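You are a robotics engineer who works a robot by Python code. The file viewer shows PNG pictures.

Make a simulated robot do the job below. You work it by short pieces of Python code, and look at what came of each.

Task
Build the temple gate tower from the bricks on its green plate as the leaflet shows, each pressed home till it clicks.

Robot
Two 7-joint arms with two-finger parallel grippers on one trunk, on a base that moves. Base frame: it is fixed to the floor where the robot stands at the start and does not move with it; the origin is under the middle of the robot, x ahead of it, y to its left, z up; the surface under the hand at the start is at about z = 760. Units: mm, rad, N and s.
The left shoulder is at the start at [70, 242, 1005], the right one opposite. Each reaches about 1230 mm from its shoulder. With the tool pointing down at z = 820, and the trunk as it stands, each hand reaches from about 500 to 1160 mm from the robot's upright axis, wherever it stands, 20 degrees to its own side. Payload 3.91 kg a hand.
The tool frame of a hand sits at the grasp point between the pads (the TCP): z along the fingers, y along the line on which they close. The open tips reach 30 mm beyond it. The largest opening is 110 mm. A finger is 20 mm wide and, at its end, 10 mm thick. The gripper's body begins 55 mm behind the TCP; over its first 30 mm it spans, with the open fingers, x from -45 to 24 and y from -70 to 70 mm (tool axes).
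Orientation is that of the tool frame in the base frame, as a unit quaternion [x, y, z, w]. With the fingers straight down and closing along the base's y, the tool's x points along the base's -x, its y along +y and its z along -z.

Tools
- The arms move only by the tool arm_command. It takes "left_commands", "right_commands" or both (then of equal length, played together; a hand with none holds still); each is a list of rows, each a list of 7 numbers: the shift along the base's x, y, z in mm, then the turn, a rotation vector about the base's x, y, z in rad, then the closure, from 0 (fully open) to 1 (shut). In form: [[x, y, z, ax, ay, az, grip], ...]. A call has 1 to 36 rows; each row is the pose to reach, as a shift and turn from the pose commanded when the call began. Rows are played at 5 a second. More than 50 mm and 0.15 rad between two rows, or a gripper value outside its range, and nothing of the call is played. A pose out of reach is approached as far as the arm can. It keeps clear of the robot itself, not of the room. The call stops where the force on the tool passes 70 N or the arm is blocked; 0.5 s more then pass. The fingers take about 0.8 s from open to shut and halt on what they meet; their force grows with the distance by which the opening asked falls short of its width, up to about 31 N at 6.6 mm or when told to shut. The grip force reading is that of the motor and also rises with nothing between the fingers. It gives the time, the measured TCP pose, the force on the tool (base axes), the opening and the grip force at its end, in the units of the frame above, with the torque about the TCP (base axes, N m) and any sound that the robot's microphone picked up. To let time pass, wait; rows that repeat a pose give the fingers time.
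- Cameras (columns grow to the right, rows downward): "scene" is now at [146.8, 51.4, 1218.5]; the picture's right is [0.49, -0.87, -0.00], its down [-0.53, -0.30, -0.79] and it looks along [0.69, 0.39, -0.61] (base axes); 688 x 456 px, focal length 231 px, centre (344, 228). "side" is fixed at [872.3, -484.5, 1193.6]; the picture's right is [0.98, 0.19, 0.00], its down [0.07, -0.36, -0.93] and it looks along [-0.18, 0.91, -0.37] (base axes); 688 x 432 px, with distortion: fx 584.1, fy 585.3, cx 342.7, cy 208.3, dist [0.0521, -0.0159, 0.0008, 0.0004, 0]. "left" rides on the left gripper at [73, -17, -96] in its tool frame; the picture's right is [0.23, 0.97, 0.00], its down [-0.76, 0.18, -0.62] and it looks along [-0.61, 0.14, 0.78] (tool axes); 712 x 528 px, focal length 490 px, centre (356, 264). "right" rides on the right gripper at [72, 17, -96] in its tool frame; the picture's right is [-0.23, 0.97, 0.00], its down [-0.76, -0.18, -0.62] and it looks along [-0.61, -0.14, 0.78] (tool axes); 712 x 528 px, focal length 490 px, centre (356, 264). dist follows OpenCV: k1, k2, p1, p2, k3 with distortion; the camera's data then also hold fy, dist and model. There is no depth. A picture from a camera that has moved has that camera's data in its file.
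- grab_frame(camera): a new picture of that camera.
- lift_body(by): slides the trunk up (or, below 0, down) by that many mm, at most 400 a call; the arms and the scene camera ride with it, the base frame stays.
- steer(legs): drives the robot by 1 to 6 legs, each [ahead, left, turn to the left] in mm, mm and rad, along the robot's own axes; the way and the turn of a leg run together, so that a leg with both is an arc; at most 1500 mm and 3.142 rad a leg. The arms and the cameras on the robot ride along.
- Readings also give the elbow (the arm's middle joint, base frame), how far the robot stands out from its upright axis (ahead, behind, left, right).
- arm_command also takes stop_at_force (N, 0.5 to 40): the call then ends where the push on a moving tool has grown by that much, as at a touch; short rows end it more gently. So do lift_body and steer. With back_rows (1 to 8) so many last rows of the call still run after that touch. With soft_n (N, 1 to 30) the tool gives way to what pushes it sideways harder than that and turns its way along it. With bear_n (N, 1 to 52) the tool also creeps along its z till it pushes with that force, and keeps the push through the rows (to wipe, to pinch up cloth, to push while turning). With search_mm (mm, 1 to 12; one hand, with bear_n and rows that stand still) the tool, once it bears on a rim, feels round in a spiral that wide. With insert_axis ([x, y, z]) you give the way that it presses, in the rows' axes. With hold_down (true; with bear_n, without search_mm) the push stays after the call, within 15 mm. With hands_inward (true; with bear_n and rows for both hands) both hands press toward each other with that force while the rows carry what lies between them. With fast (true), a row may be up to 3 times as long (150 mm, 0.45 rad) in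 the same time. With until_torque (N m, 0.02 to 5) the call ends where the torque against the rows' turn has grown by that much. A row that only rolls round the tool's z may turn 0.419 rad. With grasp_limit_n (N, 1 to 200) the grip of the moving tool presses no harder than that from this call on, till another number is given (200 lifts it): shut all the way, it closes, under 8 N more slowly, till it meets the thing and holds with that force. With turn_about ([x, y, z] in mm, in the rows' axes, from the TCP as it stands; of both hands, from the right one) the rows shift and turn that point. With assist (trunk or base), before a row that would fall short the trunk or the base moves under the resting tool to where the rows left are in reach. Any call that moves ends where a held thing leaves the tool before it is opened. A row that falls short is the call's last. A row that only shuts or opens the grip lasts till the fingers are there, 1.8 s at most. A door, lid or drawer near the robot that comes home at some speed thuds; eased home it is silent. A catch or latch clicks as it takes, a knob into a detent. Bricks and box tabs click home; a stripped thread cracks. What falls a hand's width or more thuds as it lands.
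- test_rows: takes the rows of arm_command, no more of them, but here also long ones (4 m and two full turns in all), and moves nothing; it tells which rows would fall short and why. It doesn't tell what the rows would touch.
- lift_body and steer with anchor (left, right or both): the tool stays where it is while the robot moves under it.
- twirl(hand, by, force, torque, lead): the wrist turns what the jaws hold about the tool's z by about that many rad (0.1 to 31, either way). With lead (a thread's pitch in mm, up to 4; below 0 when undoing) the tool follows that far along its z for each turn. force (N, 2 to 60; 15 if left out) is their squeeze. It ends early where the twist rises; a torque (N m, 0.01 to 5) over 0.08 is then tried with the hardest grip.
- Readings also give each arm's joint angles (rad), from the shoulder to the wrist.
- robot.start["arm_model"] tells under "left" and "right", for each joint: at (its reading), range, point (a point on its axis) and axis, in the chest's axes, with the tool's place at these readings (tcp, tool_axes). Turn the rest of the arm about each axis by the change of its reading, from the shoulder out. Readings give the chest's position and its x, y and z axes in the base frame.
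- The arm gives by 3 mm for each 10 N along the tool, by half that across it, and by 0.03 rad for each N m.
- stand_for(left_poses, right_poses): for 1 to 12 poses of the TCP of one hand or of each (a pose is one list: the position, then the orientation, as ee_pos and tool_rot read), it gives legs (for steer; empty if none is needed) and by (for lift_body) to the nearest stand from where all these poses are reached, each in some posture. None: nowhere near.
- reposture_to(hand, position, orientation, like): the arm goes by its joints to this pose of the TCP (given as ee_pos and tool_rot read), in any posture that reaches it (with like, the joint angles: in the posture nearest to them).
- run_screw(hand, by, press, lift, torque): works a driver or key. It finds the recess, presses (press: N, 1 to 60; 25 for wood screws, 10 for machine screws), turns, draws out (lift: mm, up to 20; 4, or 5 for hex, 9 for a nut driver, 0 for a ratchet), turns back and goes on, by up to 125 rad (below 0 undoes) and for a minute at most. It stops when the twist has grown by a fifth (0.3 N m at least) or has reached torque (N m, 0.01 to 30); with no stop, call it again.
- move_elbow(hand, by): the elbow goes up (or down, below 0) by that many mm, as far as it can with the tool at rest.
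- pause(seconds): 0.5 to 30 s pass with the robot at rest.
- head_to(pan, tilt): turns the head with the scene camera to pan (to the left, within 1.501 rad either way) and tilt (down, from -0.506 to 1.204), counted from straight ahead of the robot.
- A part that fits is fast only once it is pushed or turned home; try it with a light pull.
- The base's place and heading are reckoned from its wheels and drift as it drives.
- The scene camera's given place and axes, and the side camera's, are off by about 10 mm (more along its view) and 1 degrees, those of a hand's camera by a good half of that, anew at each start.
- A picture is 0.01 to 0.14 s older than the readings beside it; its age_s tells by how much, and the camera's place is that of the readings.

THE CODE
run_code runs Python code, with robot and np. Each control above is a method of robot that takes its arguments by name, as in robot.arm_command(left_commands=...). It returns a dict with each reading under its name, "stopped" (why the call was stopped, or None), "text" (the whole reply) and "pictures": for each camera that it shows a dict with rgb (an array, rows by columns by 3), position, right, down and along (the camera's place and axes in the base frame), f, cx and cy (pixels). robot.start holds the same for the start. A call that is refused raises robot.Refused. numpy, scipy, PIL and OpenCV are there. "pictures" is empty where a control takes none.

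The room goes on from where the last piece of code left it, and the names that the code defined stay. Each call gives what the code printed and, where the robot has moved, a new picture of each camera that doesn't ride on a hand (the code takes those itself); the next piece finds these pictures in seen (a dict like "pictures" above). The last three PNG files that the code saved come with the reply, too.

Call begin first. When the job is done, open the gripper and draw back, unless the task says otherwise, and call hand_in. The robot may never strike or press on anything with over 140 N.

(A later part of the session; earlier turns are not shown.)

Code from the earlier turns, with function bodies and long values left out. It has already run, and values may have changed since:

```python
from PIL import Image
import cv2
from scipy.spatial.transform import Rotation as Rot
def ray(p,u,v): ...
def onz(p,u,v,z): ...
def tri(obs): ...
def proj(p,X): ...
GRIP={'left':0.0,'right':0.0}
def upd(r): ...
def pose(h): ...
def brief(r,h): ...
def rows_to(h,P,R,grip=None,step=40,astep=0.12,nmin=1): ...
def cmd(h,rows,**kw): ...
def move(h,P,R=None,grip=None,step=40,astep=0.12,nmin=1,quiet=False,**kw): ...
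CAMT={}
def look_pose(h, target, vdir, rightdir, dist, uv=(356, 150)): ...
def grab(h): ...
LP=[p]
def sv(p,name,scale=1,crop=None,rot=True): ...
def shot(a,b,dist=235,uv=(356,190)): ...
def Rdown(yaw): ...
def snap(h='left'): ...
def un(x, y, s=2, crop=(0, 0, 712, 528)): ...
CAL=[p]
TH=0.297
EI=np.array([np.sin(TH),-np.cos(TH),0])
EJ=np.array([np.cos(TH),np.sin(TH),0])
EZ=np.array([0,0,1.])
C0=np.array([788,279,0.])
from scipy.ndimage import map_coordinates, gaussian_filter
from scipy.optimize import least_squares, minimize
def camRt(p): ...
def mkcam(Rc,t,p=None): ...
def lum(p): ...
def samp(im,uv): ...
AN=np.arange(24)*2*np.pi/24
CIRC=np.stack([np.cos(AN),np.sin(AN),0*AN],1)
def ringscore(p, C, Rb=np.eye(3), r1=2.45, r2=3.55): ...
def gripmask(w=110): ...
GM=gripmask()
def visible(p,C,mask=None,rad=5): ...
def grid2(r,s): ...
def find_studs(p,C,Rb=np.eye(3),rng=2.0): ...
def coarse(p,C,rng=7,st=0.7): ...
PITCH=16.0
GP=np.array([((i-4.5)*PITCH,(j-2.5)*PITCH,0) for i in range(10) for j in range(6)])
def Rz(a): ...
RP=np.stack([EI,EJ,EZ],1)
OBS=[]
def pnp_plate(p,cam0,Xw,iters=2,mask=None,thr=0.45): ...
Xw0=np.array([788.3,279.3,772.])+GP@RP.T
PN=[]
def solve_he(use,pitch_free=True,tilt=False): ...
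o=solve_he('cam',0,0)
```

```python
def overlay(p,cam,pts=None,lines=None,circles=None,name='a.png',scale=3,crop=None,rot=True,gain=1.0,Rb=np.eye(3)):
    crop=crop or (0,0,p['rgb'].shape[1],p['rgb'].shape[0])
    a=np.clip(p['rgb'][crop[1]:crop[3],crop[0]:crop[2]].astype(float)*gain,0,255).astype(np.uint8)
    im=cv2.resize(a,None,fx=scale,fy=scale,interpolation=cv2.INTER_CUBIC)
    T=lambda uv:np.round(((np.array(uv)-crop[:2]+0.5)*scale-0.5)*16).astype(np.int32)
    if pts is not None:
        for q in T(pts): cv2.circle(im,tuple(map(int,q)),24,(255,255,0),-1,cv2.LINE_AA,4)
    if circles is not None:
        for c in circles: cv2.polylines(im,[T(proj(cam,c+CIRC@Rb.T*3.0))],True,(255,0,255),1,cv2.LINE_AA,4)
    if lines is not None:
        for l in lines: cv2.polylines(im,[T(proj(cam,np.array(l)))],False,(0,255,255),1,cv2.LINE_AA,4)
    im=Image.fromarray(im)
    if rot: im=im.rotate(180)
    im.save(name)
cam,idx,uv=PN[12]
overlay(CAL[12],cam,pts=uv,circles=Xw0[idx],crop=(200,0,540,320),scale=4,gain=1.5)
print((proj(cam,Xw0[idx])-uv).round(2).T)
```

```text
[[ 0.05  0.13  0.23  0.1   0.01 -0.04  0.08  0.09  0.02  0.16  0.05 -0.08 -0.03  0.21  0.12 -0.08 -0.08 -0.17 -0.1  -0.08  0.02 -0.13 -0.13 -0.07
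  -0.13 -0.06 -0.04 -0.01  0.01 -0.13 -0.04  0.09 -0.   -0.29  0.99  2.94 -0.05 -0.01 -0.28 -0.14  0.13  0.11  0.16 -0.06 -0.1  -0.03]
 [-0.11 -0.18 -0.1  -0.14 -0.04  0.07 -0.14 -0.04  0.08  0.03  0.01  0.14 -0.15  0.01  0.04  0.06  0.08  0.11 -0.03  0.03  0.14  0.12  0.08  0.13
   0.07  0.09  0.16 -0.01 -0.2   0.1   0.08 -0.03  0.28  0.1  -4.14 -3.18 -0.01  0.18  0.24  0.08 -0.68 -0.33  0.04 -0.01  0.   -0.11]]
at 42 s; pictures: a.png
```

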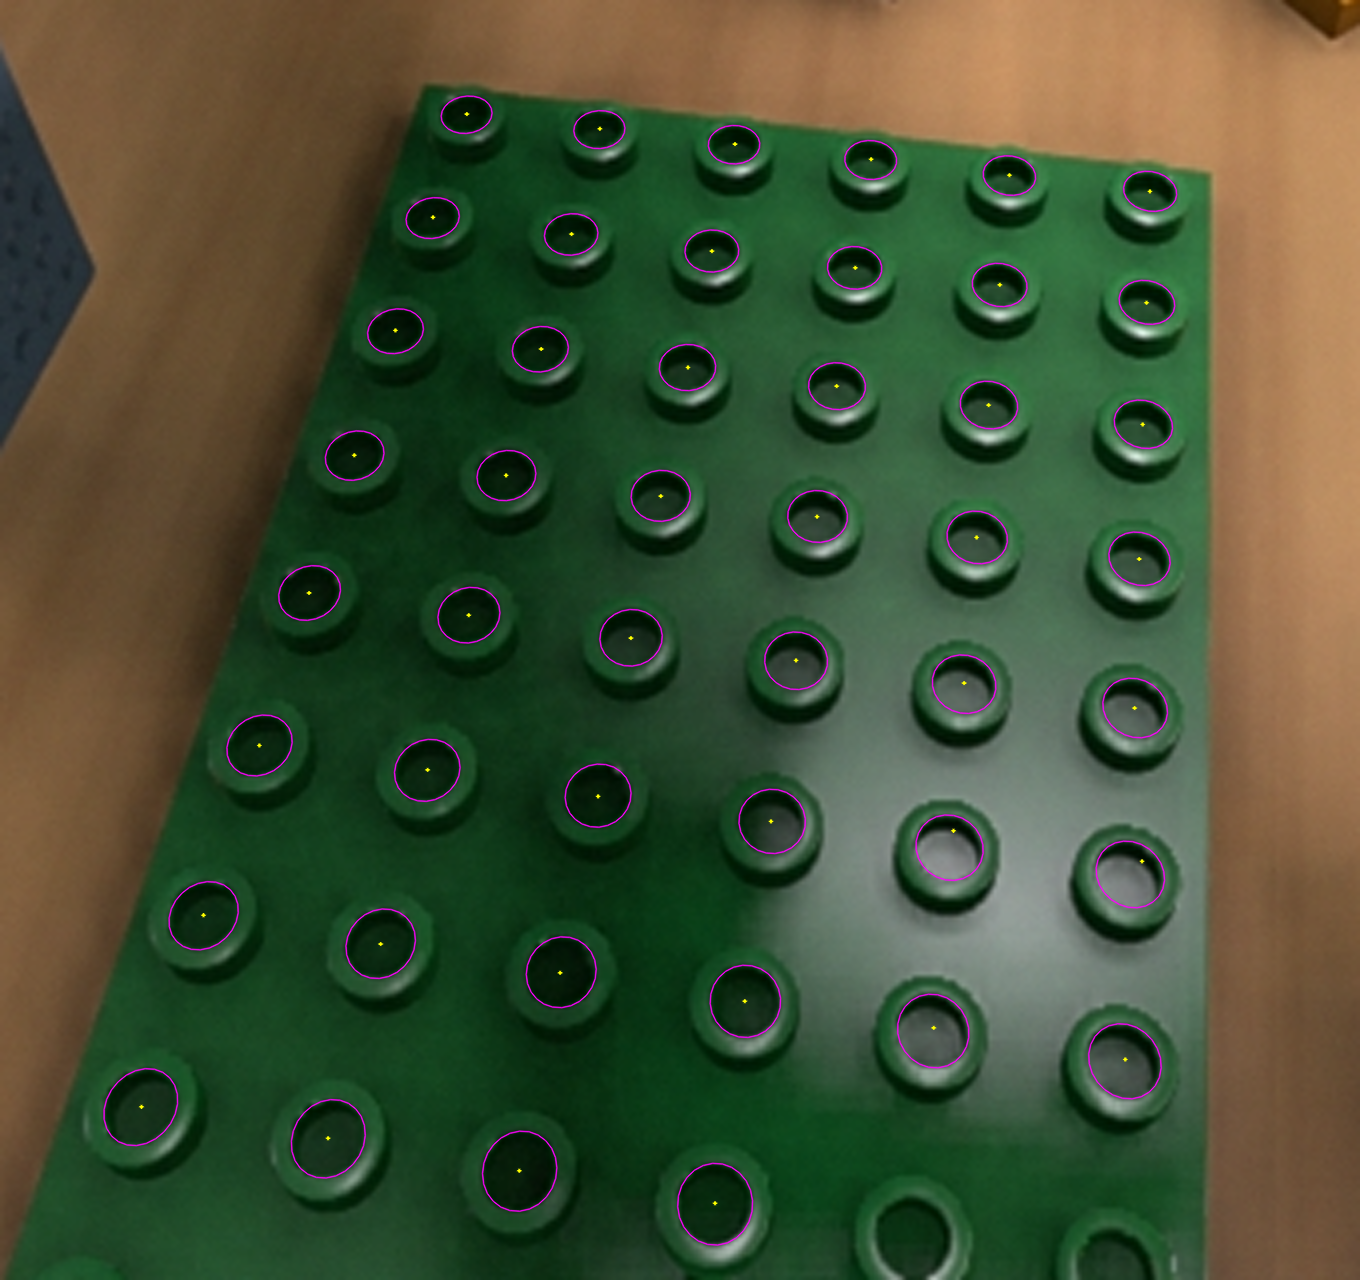

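```python
def lum(p,mode=None):
    mode=mode or MODE[0]
    k='L'+mode
    if k not in p:
        a=p['rgb'].astype(float)
        if mode=='gray': v=a.mean(2)
        else: v=np.maximum(a.max(2)-0.8*a.min(2),0)
        p[k]=gaussian_filter(np.log(v+8),0.6)
    return p[k]
MODE=['col']
r=move('left',C0+EZ*870,Rdown(TH-np.pi/2),quiet=True)
for rv,off in [(EI*0.35,0),(-EI*0.35,0),(EJ*0.35,0),(-EJ*0.35,0)]:
    R=Rot.from_rotvec(rv).as_matrix()@Rdown(TH-np.pi/2)
    P=C0+EZ*775-R[:,2]*100
    r=move('left',P,R,quiet=True); CAL.append(snap()); print(r['stopped'],r['left_ee_pos'],r['left_tool_rot'])
r=move('left',C0+EZ*870,Rdown(TH-np.pi/2),quiet=True)
PN=[]
for k,p in enumerate(CAL):
    lum(p)
    Rc,t=camRt(p)
    c0=mkcam(Rc@Rot.from_rotvec(np.array([-3,6.5,5.5])/1000).as_matrix(),t+Rc@np.array([-1.5,-3.5,-0.8]),p)
    g,s=coarse(c0,Xw0[visible(c0,Xw0,rad=8)],5)
    c0['position']=c0['position']-g
    cam,idx,uv,rms=pnp_plate(p,c0,Xw0,3)
    PN.append((cam,idx,uv)); print(k,g,len(idx),rms.round(3))
for use in ['cam','ee']:
  for pf,tl in [(1,0),(0,0),(0,1)]:
    o=solve_he(use,pf,tl);print(use,pf,tl,o.x[:3]*1000,o.x[3:6],o.x[6:9],o.x[9:]*1000,'rms',np.sqrt((o.fun[:-3].reshape(-1,6)**2).mean(0)))
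```

```text
None [757.4, 269.9, 867.4] [0.584, 0.793, 0.14, 0.105]
None [817.7, 289.2, 870.4] [0.586, 0.792, -0.139, -0.1]
None [798.9, 245.6, 867.1] [0.586, 0.791, 0.104, -0.143]
None [779.2, 312.3, 868.5] [0.584, 0.792, -0.105, 0.142]
0 [-2.9 -0.1  0. ] 60 0.056
1 [-2.2 -2.9  0. ] 53 0.107
2 [-2.2 -0.8  0. ] 49 0.108
3 [-0.8 -0.8  0. ] 45 0.095
4 [-0.1 -1.5  0. ] 48 0.138
5 [-0.1 -0.8  0. ] 31 0.105
6 [-0.8 -0.8  0. ] 45 0.073
7 [-0.1 -1.5  0. ] 46 0.107
8 [-1.5 -2.2  0. ] 46 0.101
9 [-0.8 -0.8  0. ] 45 0.096
10 [-2.2 -0.1  0. ] 49 0.099
11 [-2.2  0.6  0. ] 45 0.121
12 [-2.2 -2.9  0. ] 46 0.107
13 [ 1.3 -0.8  0. ] 45 0.086
14 [-2.2 -0.8  0. ] 45 0.095
15 [-2.2  0.6  0. ] 44 0.102
16 [-0.8 -2.2  0. ] 46 0.204
cam 1 0 [-0.721  7.06   3.889] [-2.55   0.38  -4.631] [-1.652 -1.42   5.301] [ 1.551 -0.823  0.     0.   ] rms [0.494 0.697 0.338 0.332 0.389 0.283]
cam 0 0 [-0.721  7.06   3.889] [-2.551  0.432 -4.799] [-1.65  -1.419  5.303] [1.551 0.    0.    0.   ] rms [0.49  0.697 0.344 0.332 0.389 0.283]
cam 0 1 [-0.406  6.795  3.75 ] [-2.506  0.479 -4.794] [-1.707 -1.419  5.302] [ 1.496 -0.    -0.012  0.805] rms [0.496 0.697 0.347 0.332 0.339 0.283]
ee 1 0 [-0.332  8.486  5.774] [-3.347  1.618 -4.742] [-1.263 -1.886  7.711] [ 0.192 -6.263  0.     0.   ] rms [0.545 0.656 0.595 0.371 0.394 0.324]
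ee 0 0 [-0.332  8.487  5.772] [-3.36   2.01  -6.018] [-1.248 -1.877  7.726] [0.194 0.    0.    0.   ] rms [0.559 0.644 0.631 0.371 0.394 0.324]
ee 0 1 [-0.352  8.111  5.455] [-3.295  2.007 -6.024] [-1.291 -1.927  7.726] [ 0.208 -0.    -0.706  0.589] rms [0.559 0.628 0.633 0.359 0.381 0.32 ]
at 55 s; pictures: scene, side
```

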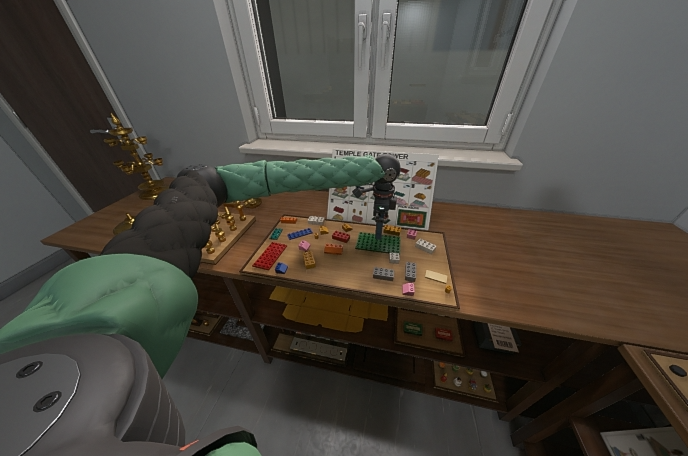

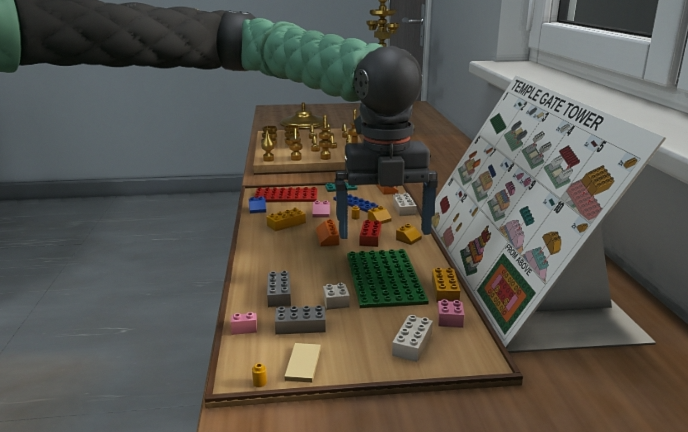

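```python
Ts=np.array([p['R'].T@(p['position']-p['P']) for p in CAL]);Rs=Rot.from_matrix([p['R'].T@camRt(p)[0] for p in CAL])
print(Ts.mean(0),Ts.std(0)); NOM=(Ts.mean(0),Rs.mean().as_matrix()); print(NOM[1],(Rs*Rs.mean().inv()).as_rotvec().std(0)*1000)
def toolpose(p):
    Rc,t=camRt(p);R1=Rc@NOM[1].T;P1=t-R1@NOM[0]
    R=Rot.from_matrix([R1,p['R']]).mean(weights=[0.6,0.4]).as_matrix()
    return 0.55*P1+0.45*p['P'],R
def f(x):
    Rp=Rz(x[9]);c=np.array([788.3,279.3,772.]);out=[]
    Rh=NOM[1]@Rot.from_rotvec(x[:3]).as_matrix();th=NOM[0]+x[3:6]
    for p,(cam,_,_) in zip(CAL,PN):
        Rm,tm=camRt(cam);Rm=Rp@Rm;tm=c+x[6:9]+Rp@(tm-c)
        Rt=Rm@Rh.T;Pt=tm-Rt@th
        P,R=toolpose(p)
        out.append(np.r_[P-Pt,Rot.from_matrix(R@Rt.T).as_rotvec()*300])
    return np.ravel(out)
o=least_squares(f,np.zeros(10));x=o.x
print(x[:3]*1000,x[3:6],x[6:9],x[9]*1000,np.sqrt((o.fun.reshape(-1,6)**2).mean(0)))
print(np.sqrt(np.diag(np.linalg.inv(o.jac.T@o.jac)))*0.4)
HE=(NOM[0]+x[3:6],NOM[1]@Rot.from_rotvec(x[:3]).as_matrix())
PLC=np.array([788.3,279.3,772.])+x[6:9];TH=0.297+x[9]
EI=np.array([np.sin(TH),-np.cos(TH),0]);EJ=np.array([np.cos(TH),np.sin(TH),0]);RP=np.stack([EI,EJ,EZ],1)
print(HE,PLC,TH)
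def toolcam(p): return mkcam(HE[1],HE[0],p)
def worldcam(p):
    P,R=toolpose(p);return mkcam(R@HE[1],P+R@HE[0],p)
p=CAL[8]
w=109.7/2
L=[[(10,s*w,-20),(10,s*w,30),(-10,s*w,30),(-10,s*w,-20)] for s in (1,-1)]
overlay(p,toolcam(p),lines=L,crop=(80,90,240,300),scale=5,name='a.png',gain=1.5)
overlay(p,toolcam(p),lines=L,crop=(480,170,640,380),scale=5,name='b.png',gain=1.5)
```

```text
[ 72.853 -17.206 -96.109] [0.898 0.927 0.639]
[[ 0.227 -0.762 -0.607]
 [ 0.974  0.177  0.142]
 [-0.    -0.623  0.782]] [1.506 1.46  1.274]
[-0.723  6.757  4.269] [ 1.863 -3.027 -5.1  ] [-1.455 -1.623  6.397] 1.058070784676834 [0.316 0.499 0.406 0.355 0.418 0.306]
[0.    0.001 0.001 0.124 0.181 0.575 0.115 0.115 0.575 0.002]
(array([  74.717,  -20.233, -101.21 ]), array([[ 0.227, -0.763, -0.606],
       [ 0.974,  0.173,  0.148],
       [-0.008, -0.623,  0.782]])) [786.845 277.677 778.397] 0.29805807078467683
at 55 s; pictures: a.png, b.png
```

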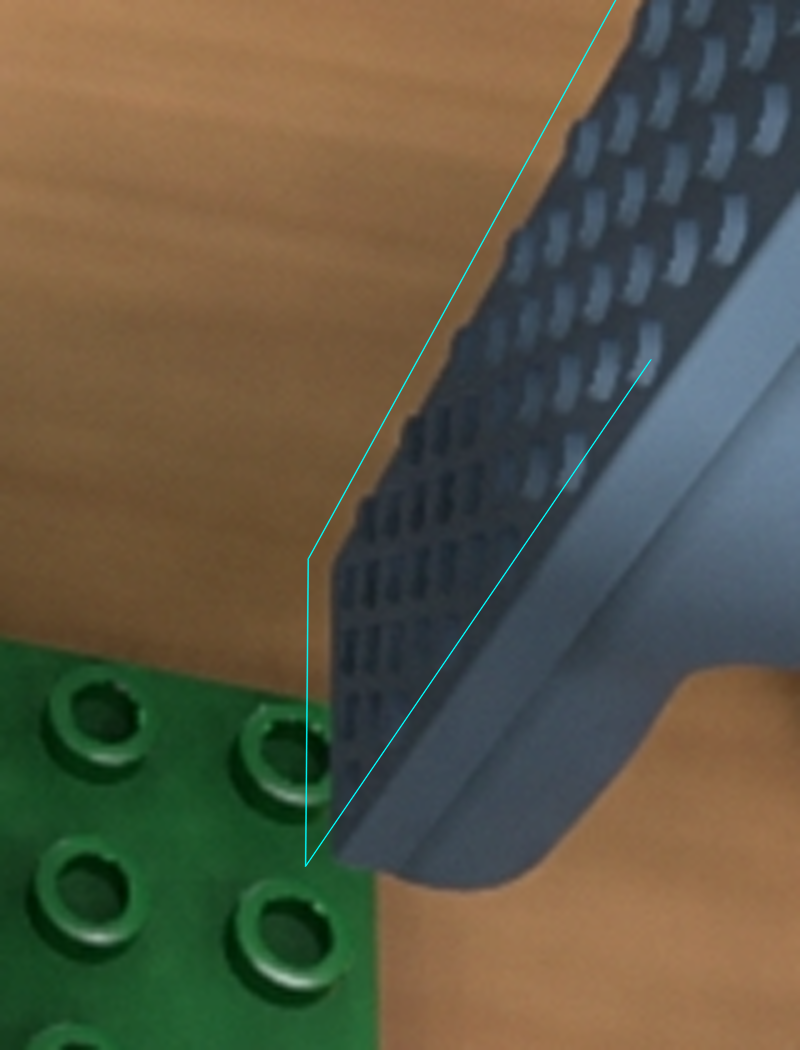

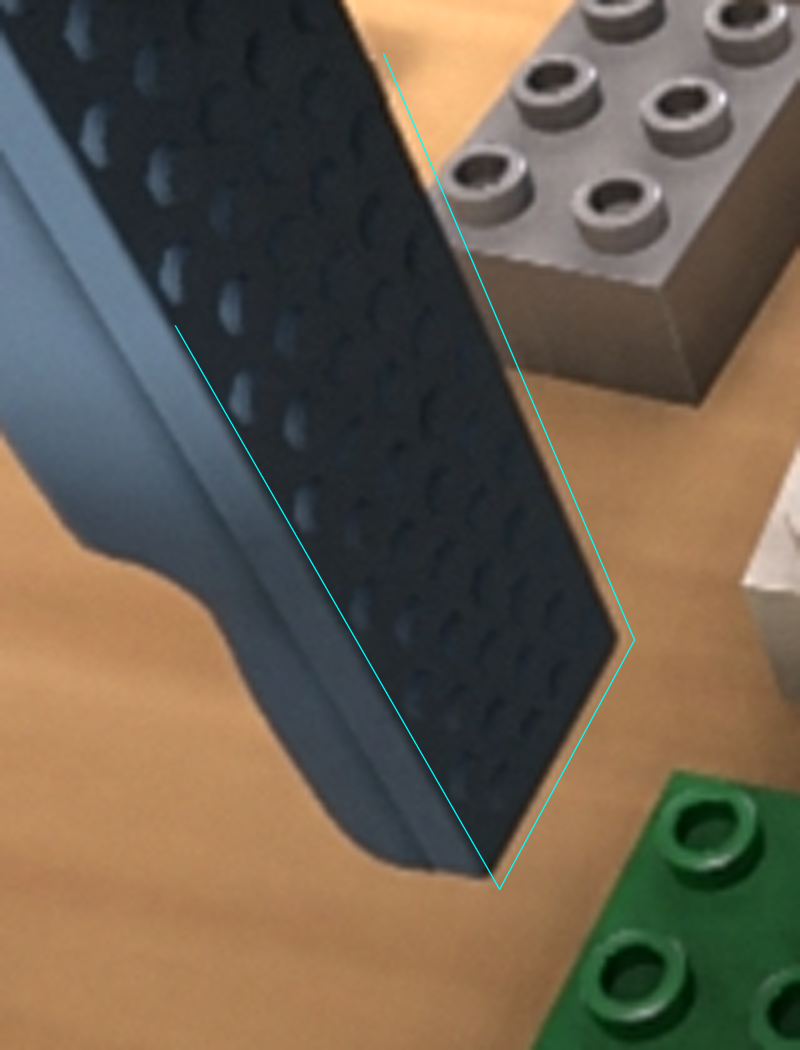

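```python
def W(a,b,z): return np.array([PLC[0],PLC[1],0])+EI*a+EJ*b+EZ*z
def toP(X): 
    X=np.array(X,float)-np.array([PLC[0],PLC[1],0]);return X@RP
SUR=[]
for a,b in [(180,-20),(200,-130),(40,-130),(-120,-130),(-260,-130),(-260,-20),(-120,-20),(40,-20)]:
    r=move('left',W(a,b,960),Rdown(TH),quiet=True);SUR.append(snap())
    if r['stopped']:print(r['stopped'])
def mosaic(ps,z,a0=-400,a1=330,b0=-240,b1=130,s=2):
    A,B=np.meshgrid(np.arange(a0,a1,1/s),np.arange(b1,b0,-1/s))
    X=W(0,0,z)+A[...,None]*EI+B[...,None]*EJ
    out=np.zeros(A.shape+(3,),np.uint8);best=np.full(A.shape,1e9)
    for p in ps:
        c=worldcam(p);uv=proj(c,X.reshape(-1,3)).reshape(A.shape+(2,)).astype(np.float32)
        im=cv2.remap(p['rgb'],uv[...,0],uv[...,1],cv2.INTER_CUBIC)
        m=cv2.remap(GM,uv[...,0],uv[...,1],cv2.INTER_NEAREST)>0
        d=np.linalg.norm(X-c['position'],axis=2);d[~m]=1e10
        u=d<best;out[u]=im[u];best[u]=d[u]
    for a in range(int(np.ceil(a0/50)*50),a1,50):
        cv2.putText(out,str(a),(int((a-a0)*s),12),0,0.4,(255,255,255));cv2.line(out,(int((a-a0)*s),0),(int((a-a0)*s),20),(255,255,255))
    for b in range(int(np.ceil(b0/50)*50),b1,50):
        cv2.putText(out,str(b),(0,int((b1-b)*s)),0,0.4,(255,255,255));cv2.line(out,(0,int((b1-b)*s)),(30,int((b1-b)*s)),(255,255,255))
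    return out
Image.fromarray(mosaic(SUR,790)).save('a.png')
```

```text
at 70 s; pictures: scene, side, a.png
```

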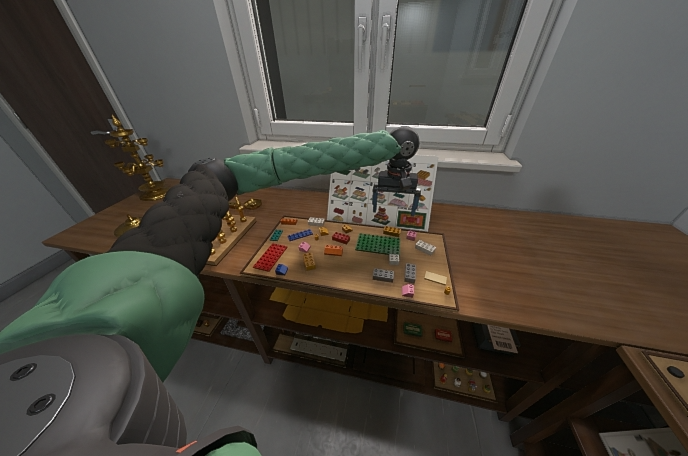

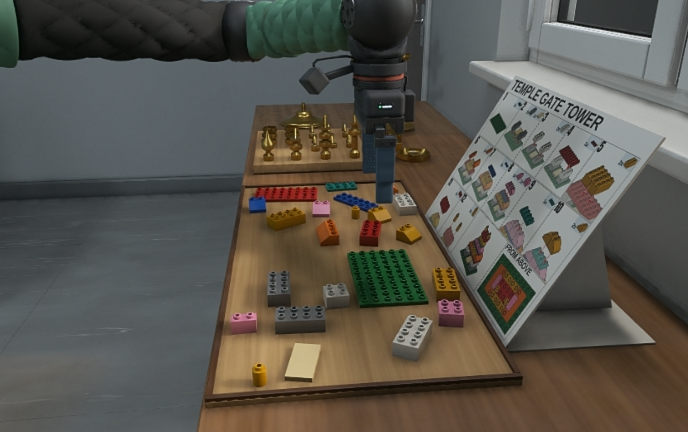

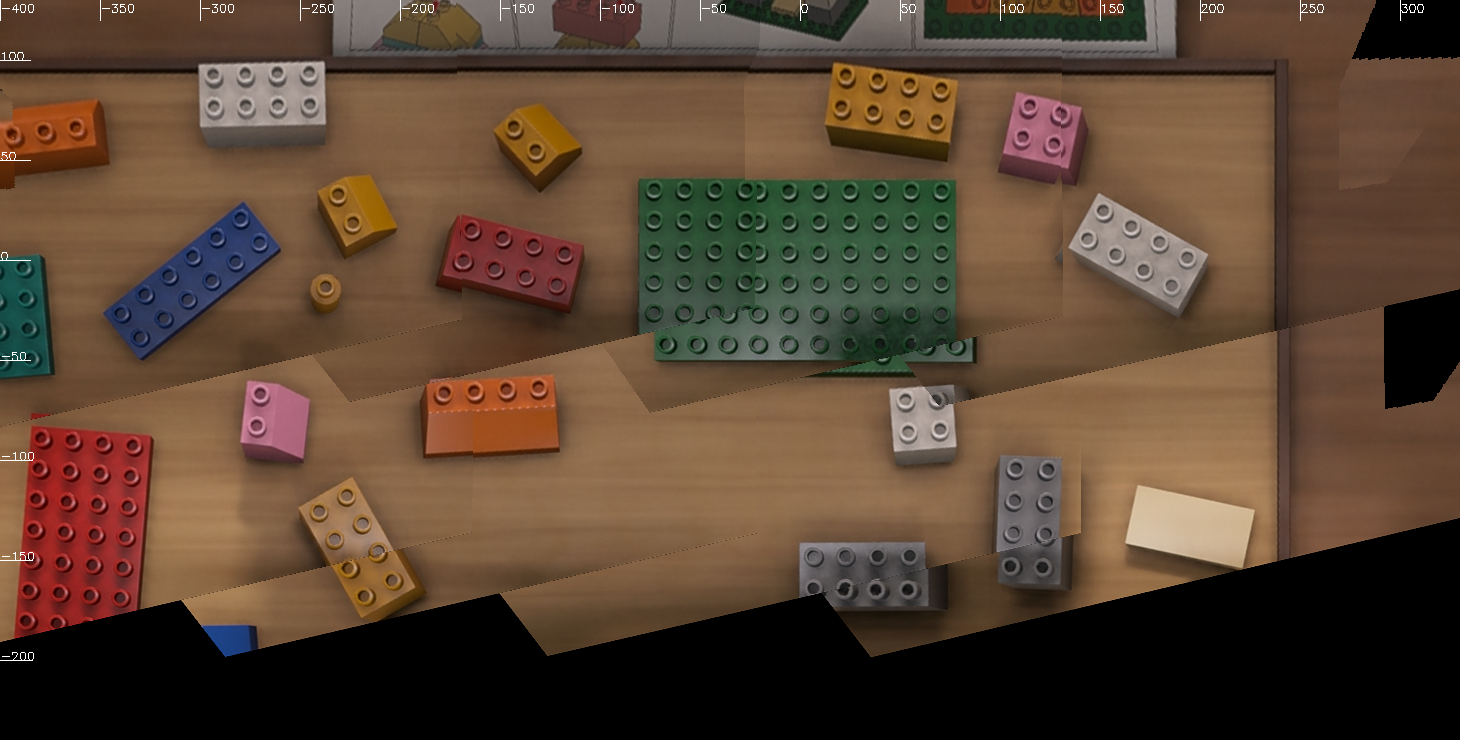

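```python
p=LP[2]
sv(p,'a.png',8,crop=(310,130,480,260))
src=np.float32([un(x,y,2.5,(100,0,620,380)) for x,y in [(396,517),(675,573),(750,492),(478,437)]])
dst=np.float32([(100,700),(1100,700),(1100,100),(100,100)])
Hm=cv2.getPerspectiveTransform(src,dst)
im=cv2.warpPerspective(p['rgb'],Hm,(1200,800),flags=cv2.INTER_CUBIC)
for i in range(11): cv2.line(im,(100+100*i,100),(100+100*i,700),(255,255,0))
for j in range(7): cv2.line(im,(100,100+100*j),(1100,100+100*j),(255,255,0))
Image.fromarray(im).save('b.png')
```

```text
at 70 s; pictures: a.png, b.png
```

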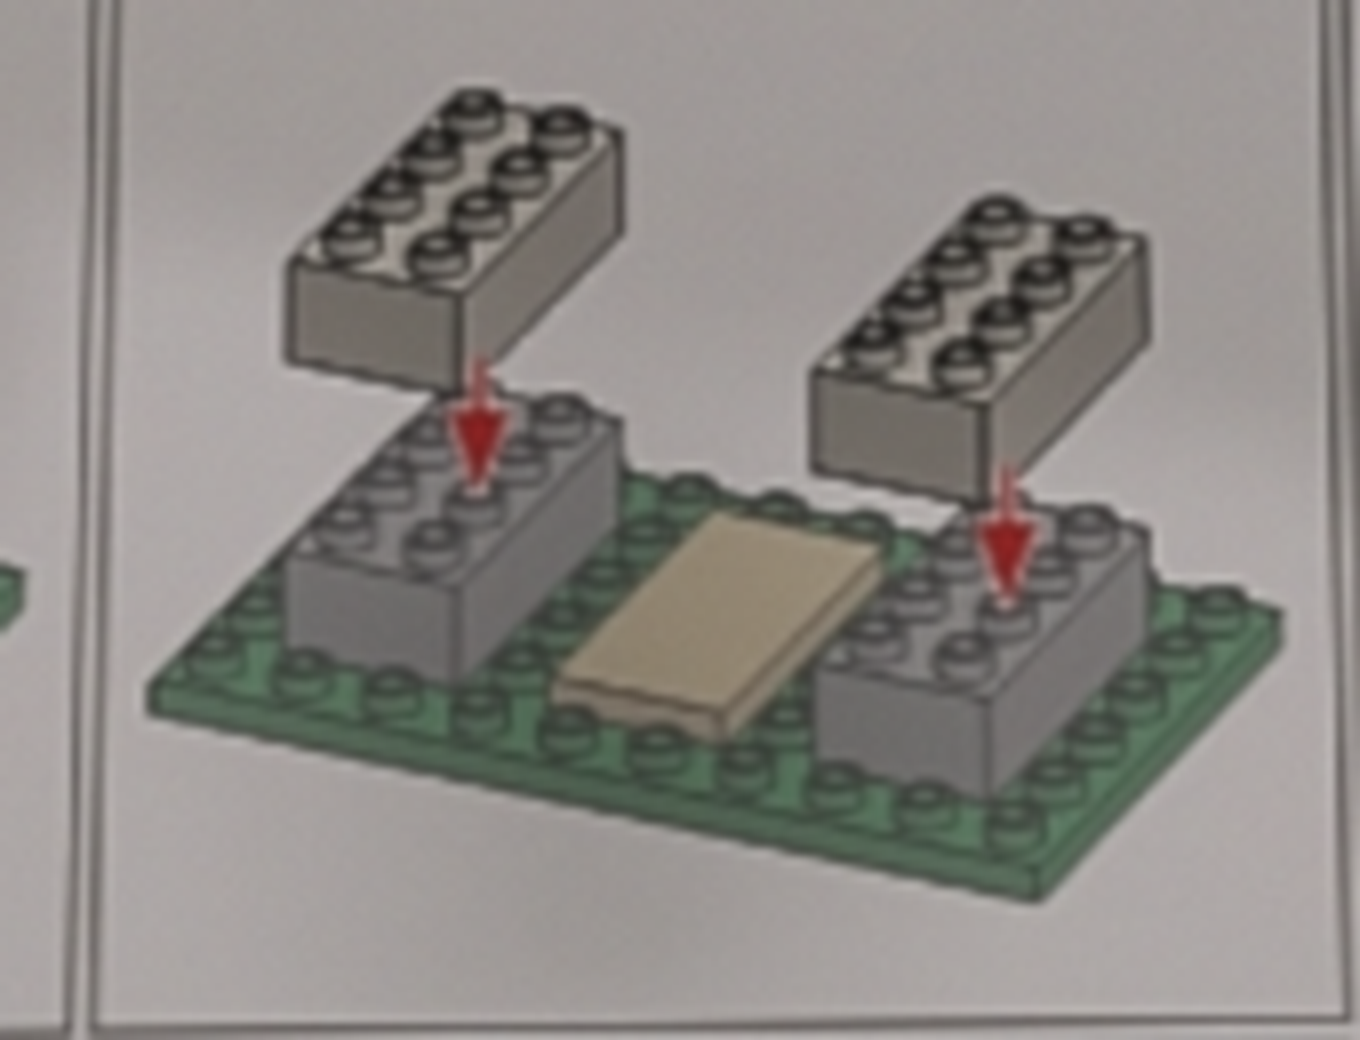

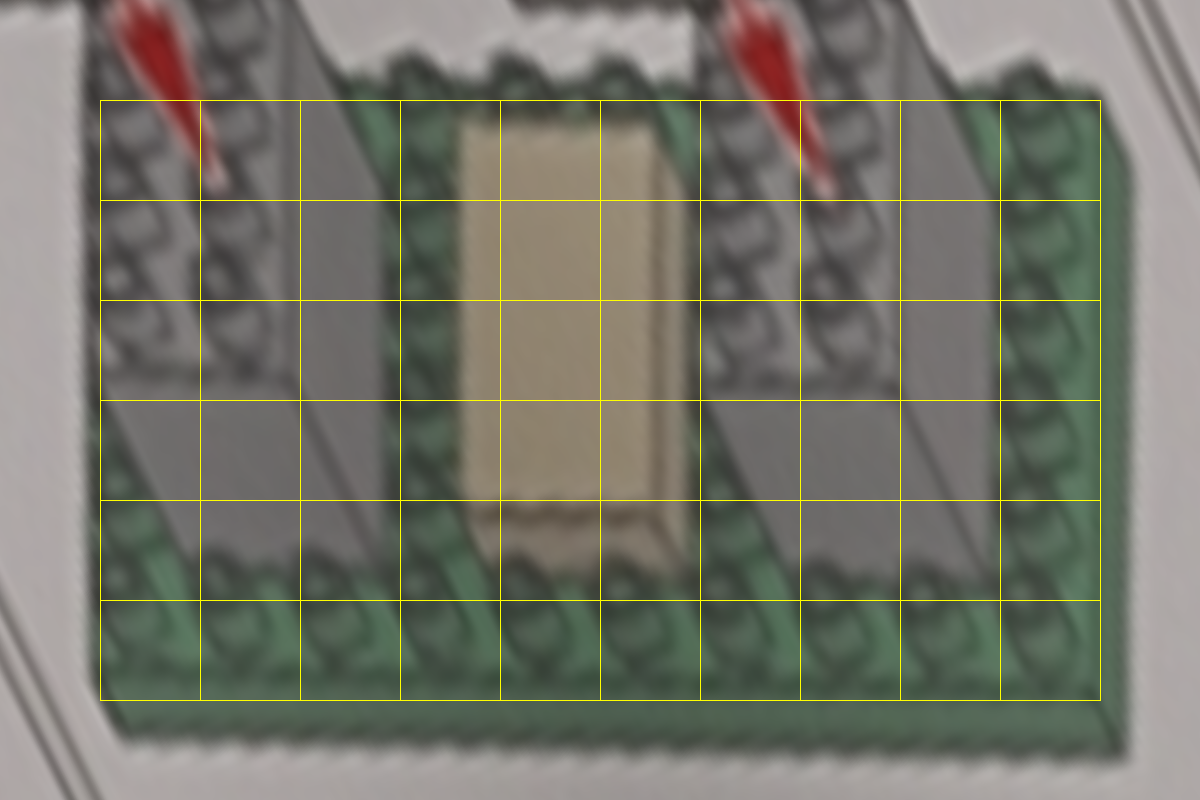

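```python
DIM=dict(H=19.2,PH=6.4,SH=4.0,CL=0.1,LIP=4.0,SR=4.7)
def model(kind,nx,ny,D=None):
    D=D or DIM
    h=D['H'] if kind in('brick','slope','round') else D['PH']
    a=nx*8-D['CL'];b=ny*8-D['CL']
    if kind=='slope': prof=[(-a,0),(a,0),(a,D['LIP']),(D.get('SX',0),h),(-a,h)]
    else: prof=[(-a,0),(a,0),(a,h),(-a,h)]
    n=len(prof);E=[]
    def nrm(k):
        (x0,z0),(x1,z1)=prof[k%n],prof[(k+1)%n];v=np.array([z1-z0,0,-(x1-x0)]);return v/np.linalg.norm(v)
    for k in range(n):
        (x0,z0),(x1,z1)=prof[k],prof[(k+1)%n]
        for s in(1,-1): E.append((np.array([x0,s*b,z0]),np.array([x1,s*b,z1]),nrm(k),np.array([0,s,0.])))
        E.append((np.array([x0,-b,z0]),np.array([x0,b,z0]),nrm(k),nrm(k-1)))
    st=[] if kind=='tile' else [((i-(nx-1)/2)*16,(j-(ny-1)/2)*16,h+D['SH']) for i in range(1 if kind=='slope' else nx) for j in range(ny)]
    if kind=='round': E=[]
    return dict(kind=kind,nx=nx,ny=ny,h=h,E=E,studs=np.array(st).reshape(-1,3),verts=np.array([(x,s*b,z) for x,z in prof for s in(1,-1)]))
def hullmask(m,cam,X,val=0,dil=0):
    X=np.array(X);z=(X-cam['position'])@cam['along']
    if (z<5).any(): return
    uv=proj(cam,X).astype(np.float32);h=cv2.convexHull(uv).reshape(-1,2)
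    pts=np.round(h*16).astype(np.int32)
    cv2.fillConvexPoly(m,pts,val,cv2.LINE_8,4)
    if dil: cv2.polylines(m,[pts],True,val,2*dil+1,cv2.LINE_8,4)
def fingermask(w):
    m=np.ones((528,712),np.uint8)
    cv2.fillPoly(m,[np.array([(0,303),(712,408),(712,528),(0,528)])],0)
    c=mkcam(HE[1],HE[0])
    for s in(1,-1):
        hullmask(m,c,[(x,s*(w/2+y),z) for x in(-10,10) for y in(0,11) for z in(30,-55)],0,3)
        hullmask(m,c,[(x,s*(w/2+y),z) for x in(-11,11) for y in(0,19) for z in(5,-55)],0,3)
    return m
def colim(p):
    if 'C' not in p:
        a=np.sqrt(p['rgb'].astype(np.float32)+4); p['C']=cv2.GaussianBlur(a,(0,0),0.7)
    return p['C']
def edge_samples(M,cam,R,t,mask,ds=2.0,skip=1.5,sel=None):
    m=mask.copy()
    for s in M['studs']:
        hullmask(m,cam,np.r_[s+CIRC[::2]*DIM['SR'],s+CIRC[::2]*DIM['SR']-[0,0,DIM['SH']]]@R.T+t,0,2)
    o=R.T@(cam['position']-t);Pm=[];Dm=[];Id=[]
    for k,(a,b,n1,n2) in enumerate(M['E']):
        v=o-(a+b)/2;v/=np.linalg.norm(v);f1,f2=v@n1,v@n2
        if max(f1,f2)<0.12: continue
        if sel is not None and not sel(a,b): continue
        L=np.linalg.norm(b-a)
        if L<2*skip+0.5: continue
        for s in np.arange(skip,L-skip,ds): Pm.append(a+(b-a)*s/L);Dm.append((b-a)/L);Id.append(k)
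    if not Pm: return np.zeros((0,3)),np.zeros((0,3)),np.zeros(0,int)
    Pm=np.array(Pm);Dm=np.array(Dm);Id=np.array(Id)
    uv=proj(cam,Pm@R.T+t);ok=(uv[:,0]>3)&(uv[:,0]<708)&(uv[:,1]>3)&(uv[:,1]<524)
    ok&=m[np.clip(np.round(uv[:,1]).astype(int),0,527),np.clip(np.round(uv[:,0]).astype(int),0,711)]>0
    return Pm[ok],Dm[ok],Id[ok]
def edge_search(p,cam,X,Dw,rng,thr=0.12):
    uv=proj(cam,X);d=proj(cam,X+Dw*0.5)-uv;d/=np.linalg.norm(d,axis=1)[:,None];n=np.stack([-d[:,1],d[:,0]],1)
    s=np.arange(-rng-1,rng+1.01,0.25);C=colim(p)
    prof=0
    for tt in(-1.5,0,1.5):
        q=uv[:,None,:]+n[:,None,:]*s[None,:,None]+d[:,None,:]*tt
        prof=prof+np.stack([samp(C[...,c],q) for c in range(3)],-1)/3
    g=np.linalg.norm(prof[:,4:]-prof[:,:-4],axis=2);sg=s[2:-2]
    gw=g*np.exp(-0.5*(sg/(rng*1.2))**2)
    k=gw[:,2:-2].argmax(1)+2;i=np.arange(len(k))
    W_=np.stack([g[i,k+j] for j in range(-2,3)],1);W2=np.maximum(W_-W_.max(1,keepdims=True)*0.8,0)+1e-9
    off=(W2*np.stack([sg[k+j] for j in range(-2,3)],1)).sum(1)/W2.sum(1)
    ok=(g[i,k]>thr)&(k>2)&(k<len(sg)-3)
    return uv+n*off[:,None],n,ok
def measure_edges(p,cam,M,R,t,mask,rng=4):
    Pm,Dm,Id=edge_samples(M,cam,R,t,mask)
    q,n,ok=edge_search(p,cam,Pm@R.T+t,Dm@R.T,rng)
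    return Pm[ok],q[ok],n[ok],Id[ok]
def mlines(M,cam,R,t):
    o=R.T@(cam['position']-t)
    return [np.array([a,b])@R.T+t for a,b,n1,n2 in M['E'] if max((o-a)@n1,(o-a)@n2)>0]
def fit(p,cam,M,R,t,mask,dof='xyr',mode='col',rngs=(4,2.5,1.5),srng=(2.0,1.2,0.8),use_edges=True,use_studs=True,we=0.35,prior=None,sel=None,sthr=0.4):
    MODE[0]=mode
    free={'xyr':[0,1,5],'xyzr':[0,1,2,5],'all':[0,1,2,3,4,5],'xy':[0,1],'xyz':[0,1,2]}[dof]
    R0,t0=R.copy(),np.array(t,float)
    x=np.zeros(len(free))
    def mk(x):
        y=np.zeros(6);y[free]=x
        return R0@Rot.from_rotvec(y[3:]).as_matrix(),t0+R0@y[:3],y
    for rng,sr in zip(rngs,srng):
        R,t,_=mk(x);Sm=np.zeros((0,3));suv=np.zeros((0,2));Pm=np.zeros((0,3))
        if use_studs and len(M['studs']):
            Sw=M['studs']@R.T+t;v=visible(cam,Sw,mask,rad=3.8)
            if v.any():
                c2=dict(p);c2.update({k:cam[k] for k in('position','right','down','along')});lum(c2);p['L'+mode]=c2['L'+mode]
                F,sc=find_studs(c2,Sw[v],R,sr);ok=sc>sthr;Sm=M['studs'][v][ok];suv=proj(cam,F[ok]) if ok.any() else suv
        if use_edges and M['E']:
            Pm,Dm,Id=edge_samples(M,cam,R,t,mask,sel=sel)
            if len(Pm):
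                q,n,ok=edge_search(p,cam,Pm@R.T+t,Dm@R.T,rng);Pm,q,n=Pm[ok],q[ok],n[ok]
        def f(x):
            R,t,y=mk(x);out=[y*1e-3]
            if len(Sm): out.append((proj(cam,Sm@R.T+t)-suv).ravel())
            if len(Pm): out.append(we*((proj(cam,Pm@R.T+t)-q)*n).sum(1))
            if prior is not None: out.append(0.2*y/np.array(prior))
            return np.concatenate(out)
        o=least_squares(f,x,loss='soft_l1',f_scale=0.2);x=o.x
    R,t,y=mk(x)
    info=dict(ns=len(Sm),ne=len(Pm),rs=float(np.sqrt(np.mean((proj(cam,Sm@R.T+t)-suv)**2))) if len(Sm) else 0,
      re=float(np.median(np.abs(((proj(cam,Pm@R.T+t)-q)*n).sum(1)))) if len(Pm) else 0)
    return R,t,{k:round(v,2) for k,v in info.items()}
# redo PnP in the final frame
XW=PLC+GP@RP.T
MODE[0]='col'
PC=[]
for p in CAL:
    lum(p);c=worldcam(p);PC.append(pnp_plate(p,c,XW,2)[0])
def dimfit(kind,nx,ny,R,t,keys,pics,cams,mode,free,topref=None):
    D=dict(DIM)
    x=np.r_[np.zeros(len(free)),[D[k] for k in keys]]
    def mk(x):
        y=np.zeros(6);y[free]=x[:len(free)];D2=dict(D);D2.update(zip(keys,x[len(free):]));M=model(kind,nx,ny,D2)
        t2=t+R@y[:3]-EZ*(M['h']+D2['SH'])   # t is the stud-top centre
        return M,R@Rot.from_rotvec(y[3:]).as_matrix(),t2
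    for rng in(5,3,2,1.5):
        M,R2,t2=mk(x);ob=[];so=[];MODE[0]=mode
        for p,c in zip(pics,cams):
            Pm,Dm,Id=edge_samples(M,c,R2,t2,GM)
            if len(Pm)<20: continue
            q,n,ok=edge_search(p,c,Pm@R2.T+t2,Dm@R2.T,rng)
            fr=np.array([np.linalg.norm(P_-M['E'][k][0])/np.linalg.norm(M['E'][k][1]-M['E'][k][0]) for P_,k in zip(Pm,Id)])
            ob.append((c,Id[ok],fr[ok],q[ok],n[ok]))
            Sw=M['studs']@R2.T+t2;v=visible(c,Sw)
            if v.any() and len(free):
                c2=mkcam(*camRt(c),p);F,sc=find_studs(c2,Sw[v],R2,rng/2);ok=sc>0.4
                if ok.any(): so.append((c,np.where(v)[0][ok],proj(c,F[ok])))
        def f(x):
            M,R2,t2=mk(x);A=np.array([e[0] for e in M['E']]);B=np.array([e[1] for e in M['E']])
            return np.concatenate([((proj(c,(A[i]+(B[i]-A[i])*fr[:,None])@R2.T+t2)-q)*n).sum(1)*0.5 for c,i,fr,q,n in ob]+[(proj(c,M['studs'][i]@R2.T+t2)-uv).ravel() for c,i,uv in so])
        o=least_squares(f,x,loss='soft_l1',f_scale=0.2);x=o.x
    print(kind,x,np.median(abs(o.fun)),len(ob))
    return mk(x)
M,R2,t2=dimfit('plate',10,6,RP,PLC,['PH','SH','CL'],CAL,PC,'col',[])
print(t2)
Mb,R3,t3=dimfit('brick',4,2,RP@Rz(-0.13),W(46,78,791),['H','SH','CL'],CAL,PC,'col',[0,1,2,5])
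print(toP(t3))
overlay(CAL[1],PC[1],lines=mlines(M,PC[1],R2,t2)+mlines(Mb,PC[1],R3,t3),circles=Mb['studs']@R3.T+t3,crop=(130,0,620,340),scale=3,gain=1.5)
```

```text
plate [6.389 4.514 0.341] 0.08924417431397445 17
[786.845 277.677 767.495]
brick [ 0.086  2.097  0.332 -0.012 18.671  4.498  0.248] 0.06542451802092134 16
[ 46.357  80.068 768.164]
at 70 s; pictures: a.png
```

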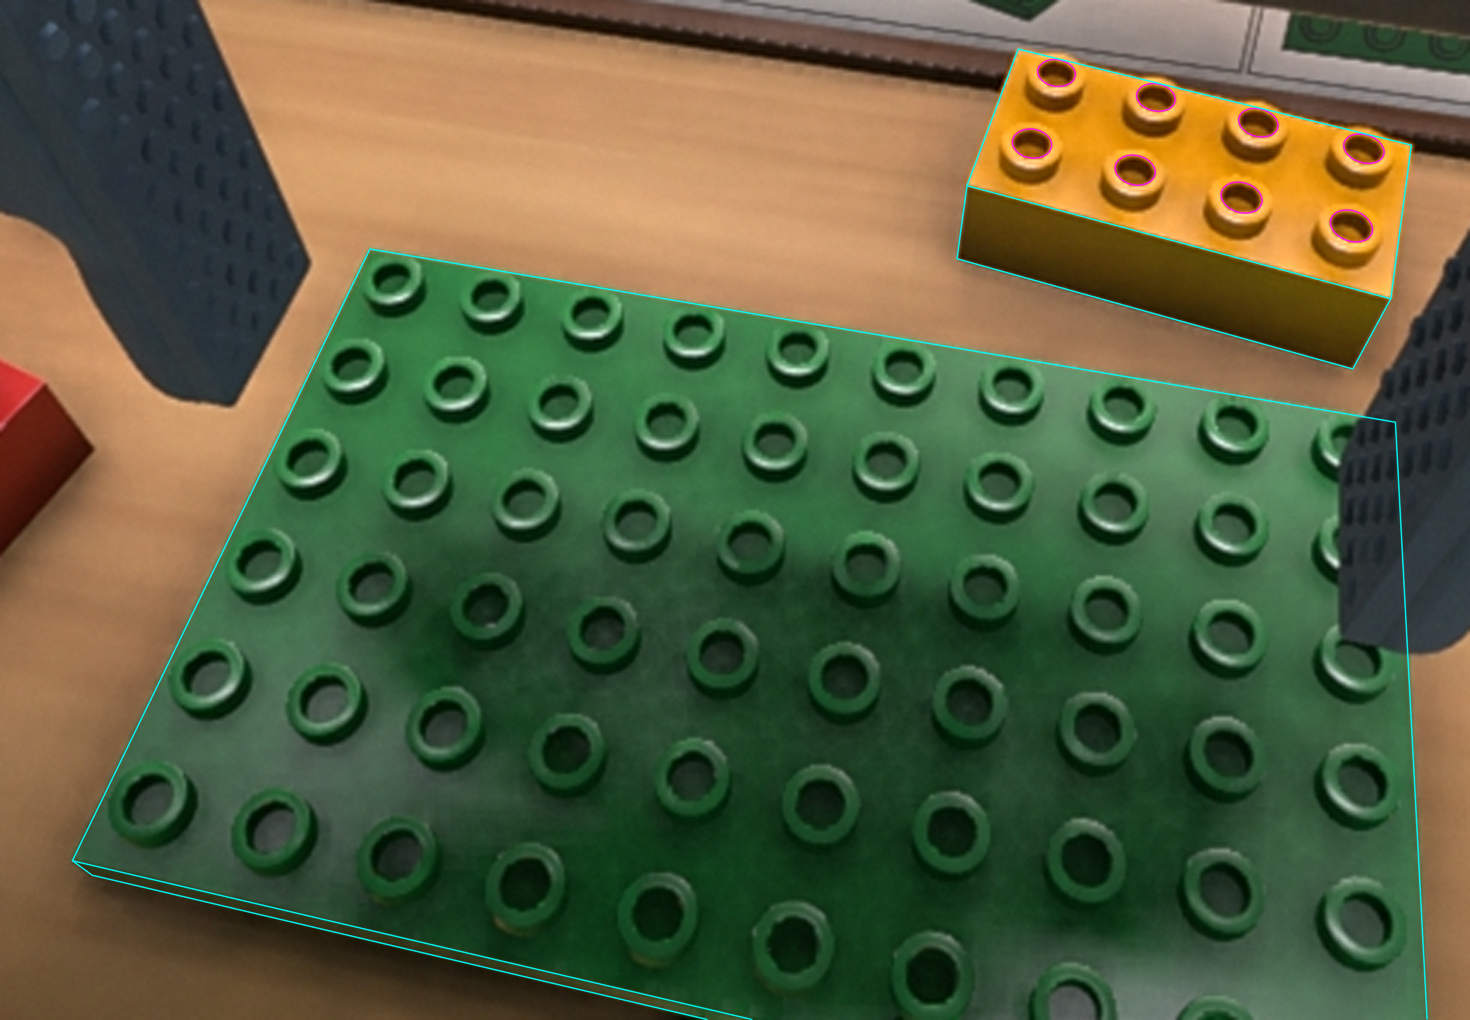

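```python
DIM.update(H=19.2,PH=6.4,SH=4.5,CL=0.25)
Z0=767.55
def rel(d=(0,0,0),rv=(0,0,0),grip=None,n=None,h='left',hold=0,step=40,**kw):
    d=np.array(d,float);rv=np.array(rv,float)
    n=n or int(max(1,np.ceil(np.linalg.norm(d)/step),np.ceil(np.linalg.norm(rv)/0.12)))
    g=GRIP[h] if grip is None else grip
    rows=[[*map(float,d*(i+1)/n),*map(float,rv*(i+1)/n),float(g)] for i in range(n)]
    rows+= [rows[-1]]*hold
    return cmd(h,rows,**kw)
def gw(w): return float(np.clip(1-w/110,0,1))
def vis_tool(p,Xw=None,mask=None):
    MODE[0]='col';lum(p);c=worldcam(p)
    cam,idx,uv,rms=pnp_plate(p,c,XW if Xw is None else Xw,2,mask=fingermask(p['w']) if mask is None else mask)
    Rm,tm=camRt(cam);Rt=Rm@HE[1].T;return tm-Rt@HE[0],Rt,rms,len(idx)
RA=Rdown(TH-np.pi/2)
def rerr(R,R0): return RP.T@Rot.from_matrix(R@R0.T).as_rotvec()*1000
r=move('left',W(0,0,860),RA,quiet=True)
for d in [(0,0,0),(0,0,-20),(0,0,-10),(1,0,0),(1,0,0),(-1,0,0),(0,0.5,0),(0,0.5,0),(0,-0.5,0),(0,0,-10),(0,0,10),(0,0,0)]:
    r=rel(RP@np.array(d),hold=1);p=snap();P,R,rms,n=vis_tool(p)
    print(d,toP(P),rerr(R,RA),round(rms,2),n,'| read',toP(toolpose(p)[0]),r['time'])
r=move('left',W(-50,-130,830),RA,grip=gw(40),quiet=True)
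r=move('left',W(-50,-130,803),RA,quiet=True)
r=rel((0,0,-10),n=20,stop_at_force=3);print(r['text'])
for i in range(3):
    r=upd(robot.pause(seconds=0.5));p=snap();print(toP(toolpose(p)[0]),r['left_force'])
r=rel((0,0,60))
```

```text
(0, 0, 0) [  0.62   -0.367 858.581] [2.352 5.462 4.943] 0.11 45 | read [  0.482  -0.667 858.311] 73.2
(0, 0, -20) [  0.41   -0.524 838.022] [0.845 6.144 5.208] 0.11 46 | read [  0.067  -0.242 839.124] 74.0
(0, 0, -10) [  0.548  -0.66  828.551] [1.373 5.63  5.252] 0.15 47 | read [  0.337  -0.227 828.114] 74.7
(1, 0, 0) [  1.478  -0.104 828.282] [1.281 5.99  5.426] 0.12 46 | read [  1.58   -0.039 827.995] 75.3
(1, 0, 0) [  2.635  -0.357 827.957] [1.386 5.817 5.258] 0.14 46 | read [  2.649  -0.754 827.48 ] 75.7
(-1, 0, 0) [  2.576  -0.442 828.049] [1.771 6.019 5.493] 0.12 46 | read [  2.626  -0.847 827.586] 76.2
(0, 0.5, 0) [  1.456  -0.163 828.807] [1.86  6.205 5.419] 0.13 46 | read [  1.442  -0.761 827.824] 76.7
(0, 0.5, 0) [  1.385   0.452 828.528] [0.858 6.042 5.325] 0.14 46 | read [  1.383   0.642 828.124] 77.2
(0, -0.5, 0) [  1.62   -0.113 828.17 ] [1.32  6.301 5.367] 0.13 46 | read [  1.623   0.041 827.826] 77.7
(0, 0, -10) [  1.599  -0.401 818.516] [0.761 4.978 5.038] 0.13 48 | read [  1.885  -0.986 818.947] 78.7
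(0, 0, 10) [  1.675  -0.817 828.741] [1.061 4.656 4.799] 0.14 46 | read [  1.444  -1.181 829.245] 79.2
(0, 0, 0) [  1.661  -0.648 828.687] [1.236 5.751 5.186] 0.13 46 | read [  1.412  -0.924 829.088] 79.7
time: 84.3
left_ee_pos: [646.6, 287.2, 797.3]
left_tool_rot: [0.592, 0.806, 0.0, -0.002]
left_force: [-0.1, 0.2, 1.1]
left_torque: [0.03, -0.05, 0.03]
left_grip_width: 40.1
left_grip_force: 0.1
left_joint angles: [1.269, 1.061, -1.491, 2.091, 1.347, -1.482, -0.236]
left_elbow: [353.7, 694.1, 1042.8]
right_ee_pos: [597.2, -382.8, 1134.1]
right_tool_rot: [0.001, 1.0, 0.001, 0.001]
right_force: [0.1, -0.2, -0.1]
right_torque: [0.01, 0.0, -0.01]
right_grip_width: 110.1
right_grip_force: 0.0
right_joint angles: [1.78, 1.241, -1.388, 2.128, -1.312, 1.848, -2.213]
right_elbow: [276.0, -739.9, 1179.9]
left joints allow a turn about the tool's z of: [2.793, -3.316]
trunk travel left (down, up): [-574.0, 366.0]
robot x, y, heading: [-1.9, -0.7, -0.003]
stands out: [708.0, 270.0, 779.0, 830.0]
chest position: [8.5, -1.1, 1128.7]
chest axes: [[1.0, 0.0, -0.0077], [0.0, 1.0, 0.0005], [0.0077, -0.0005, 1.0]]
head pan, tilt: [0.508, 0.646]
stopped in row 10 (left hand): the force on the tool changed by as much as was asked; the commanded pose now lies on the row's line, as far along as the tool got
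[ -51.151 -131.189  798.152] [0.4, -0.5, 0.3]
[ -51.151 -131.19   798.152] [1.3, -1.1, 0.8]
[ -51.15  -131.192  798.152] [0.3, 0.3, 1.0]
at 87 s; pictures: scene, side
```

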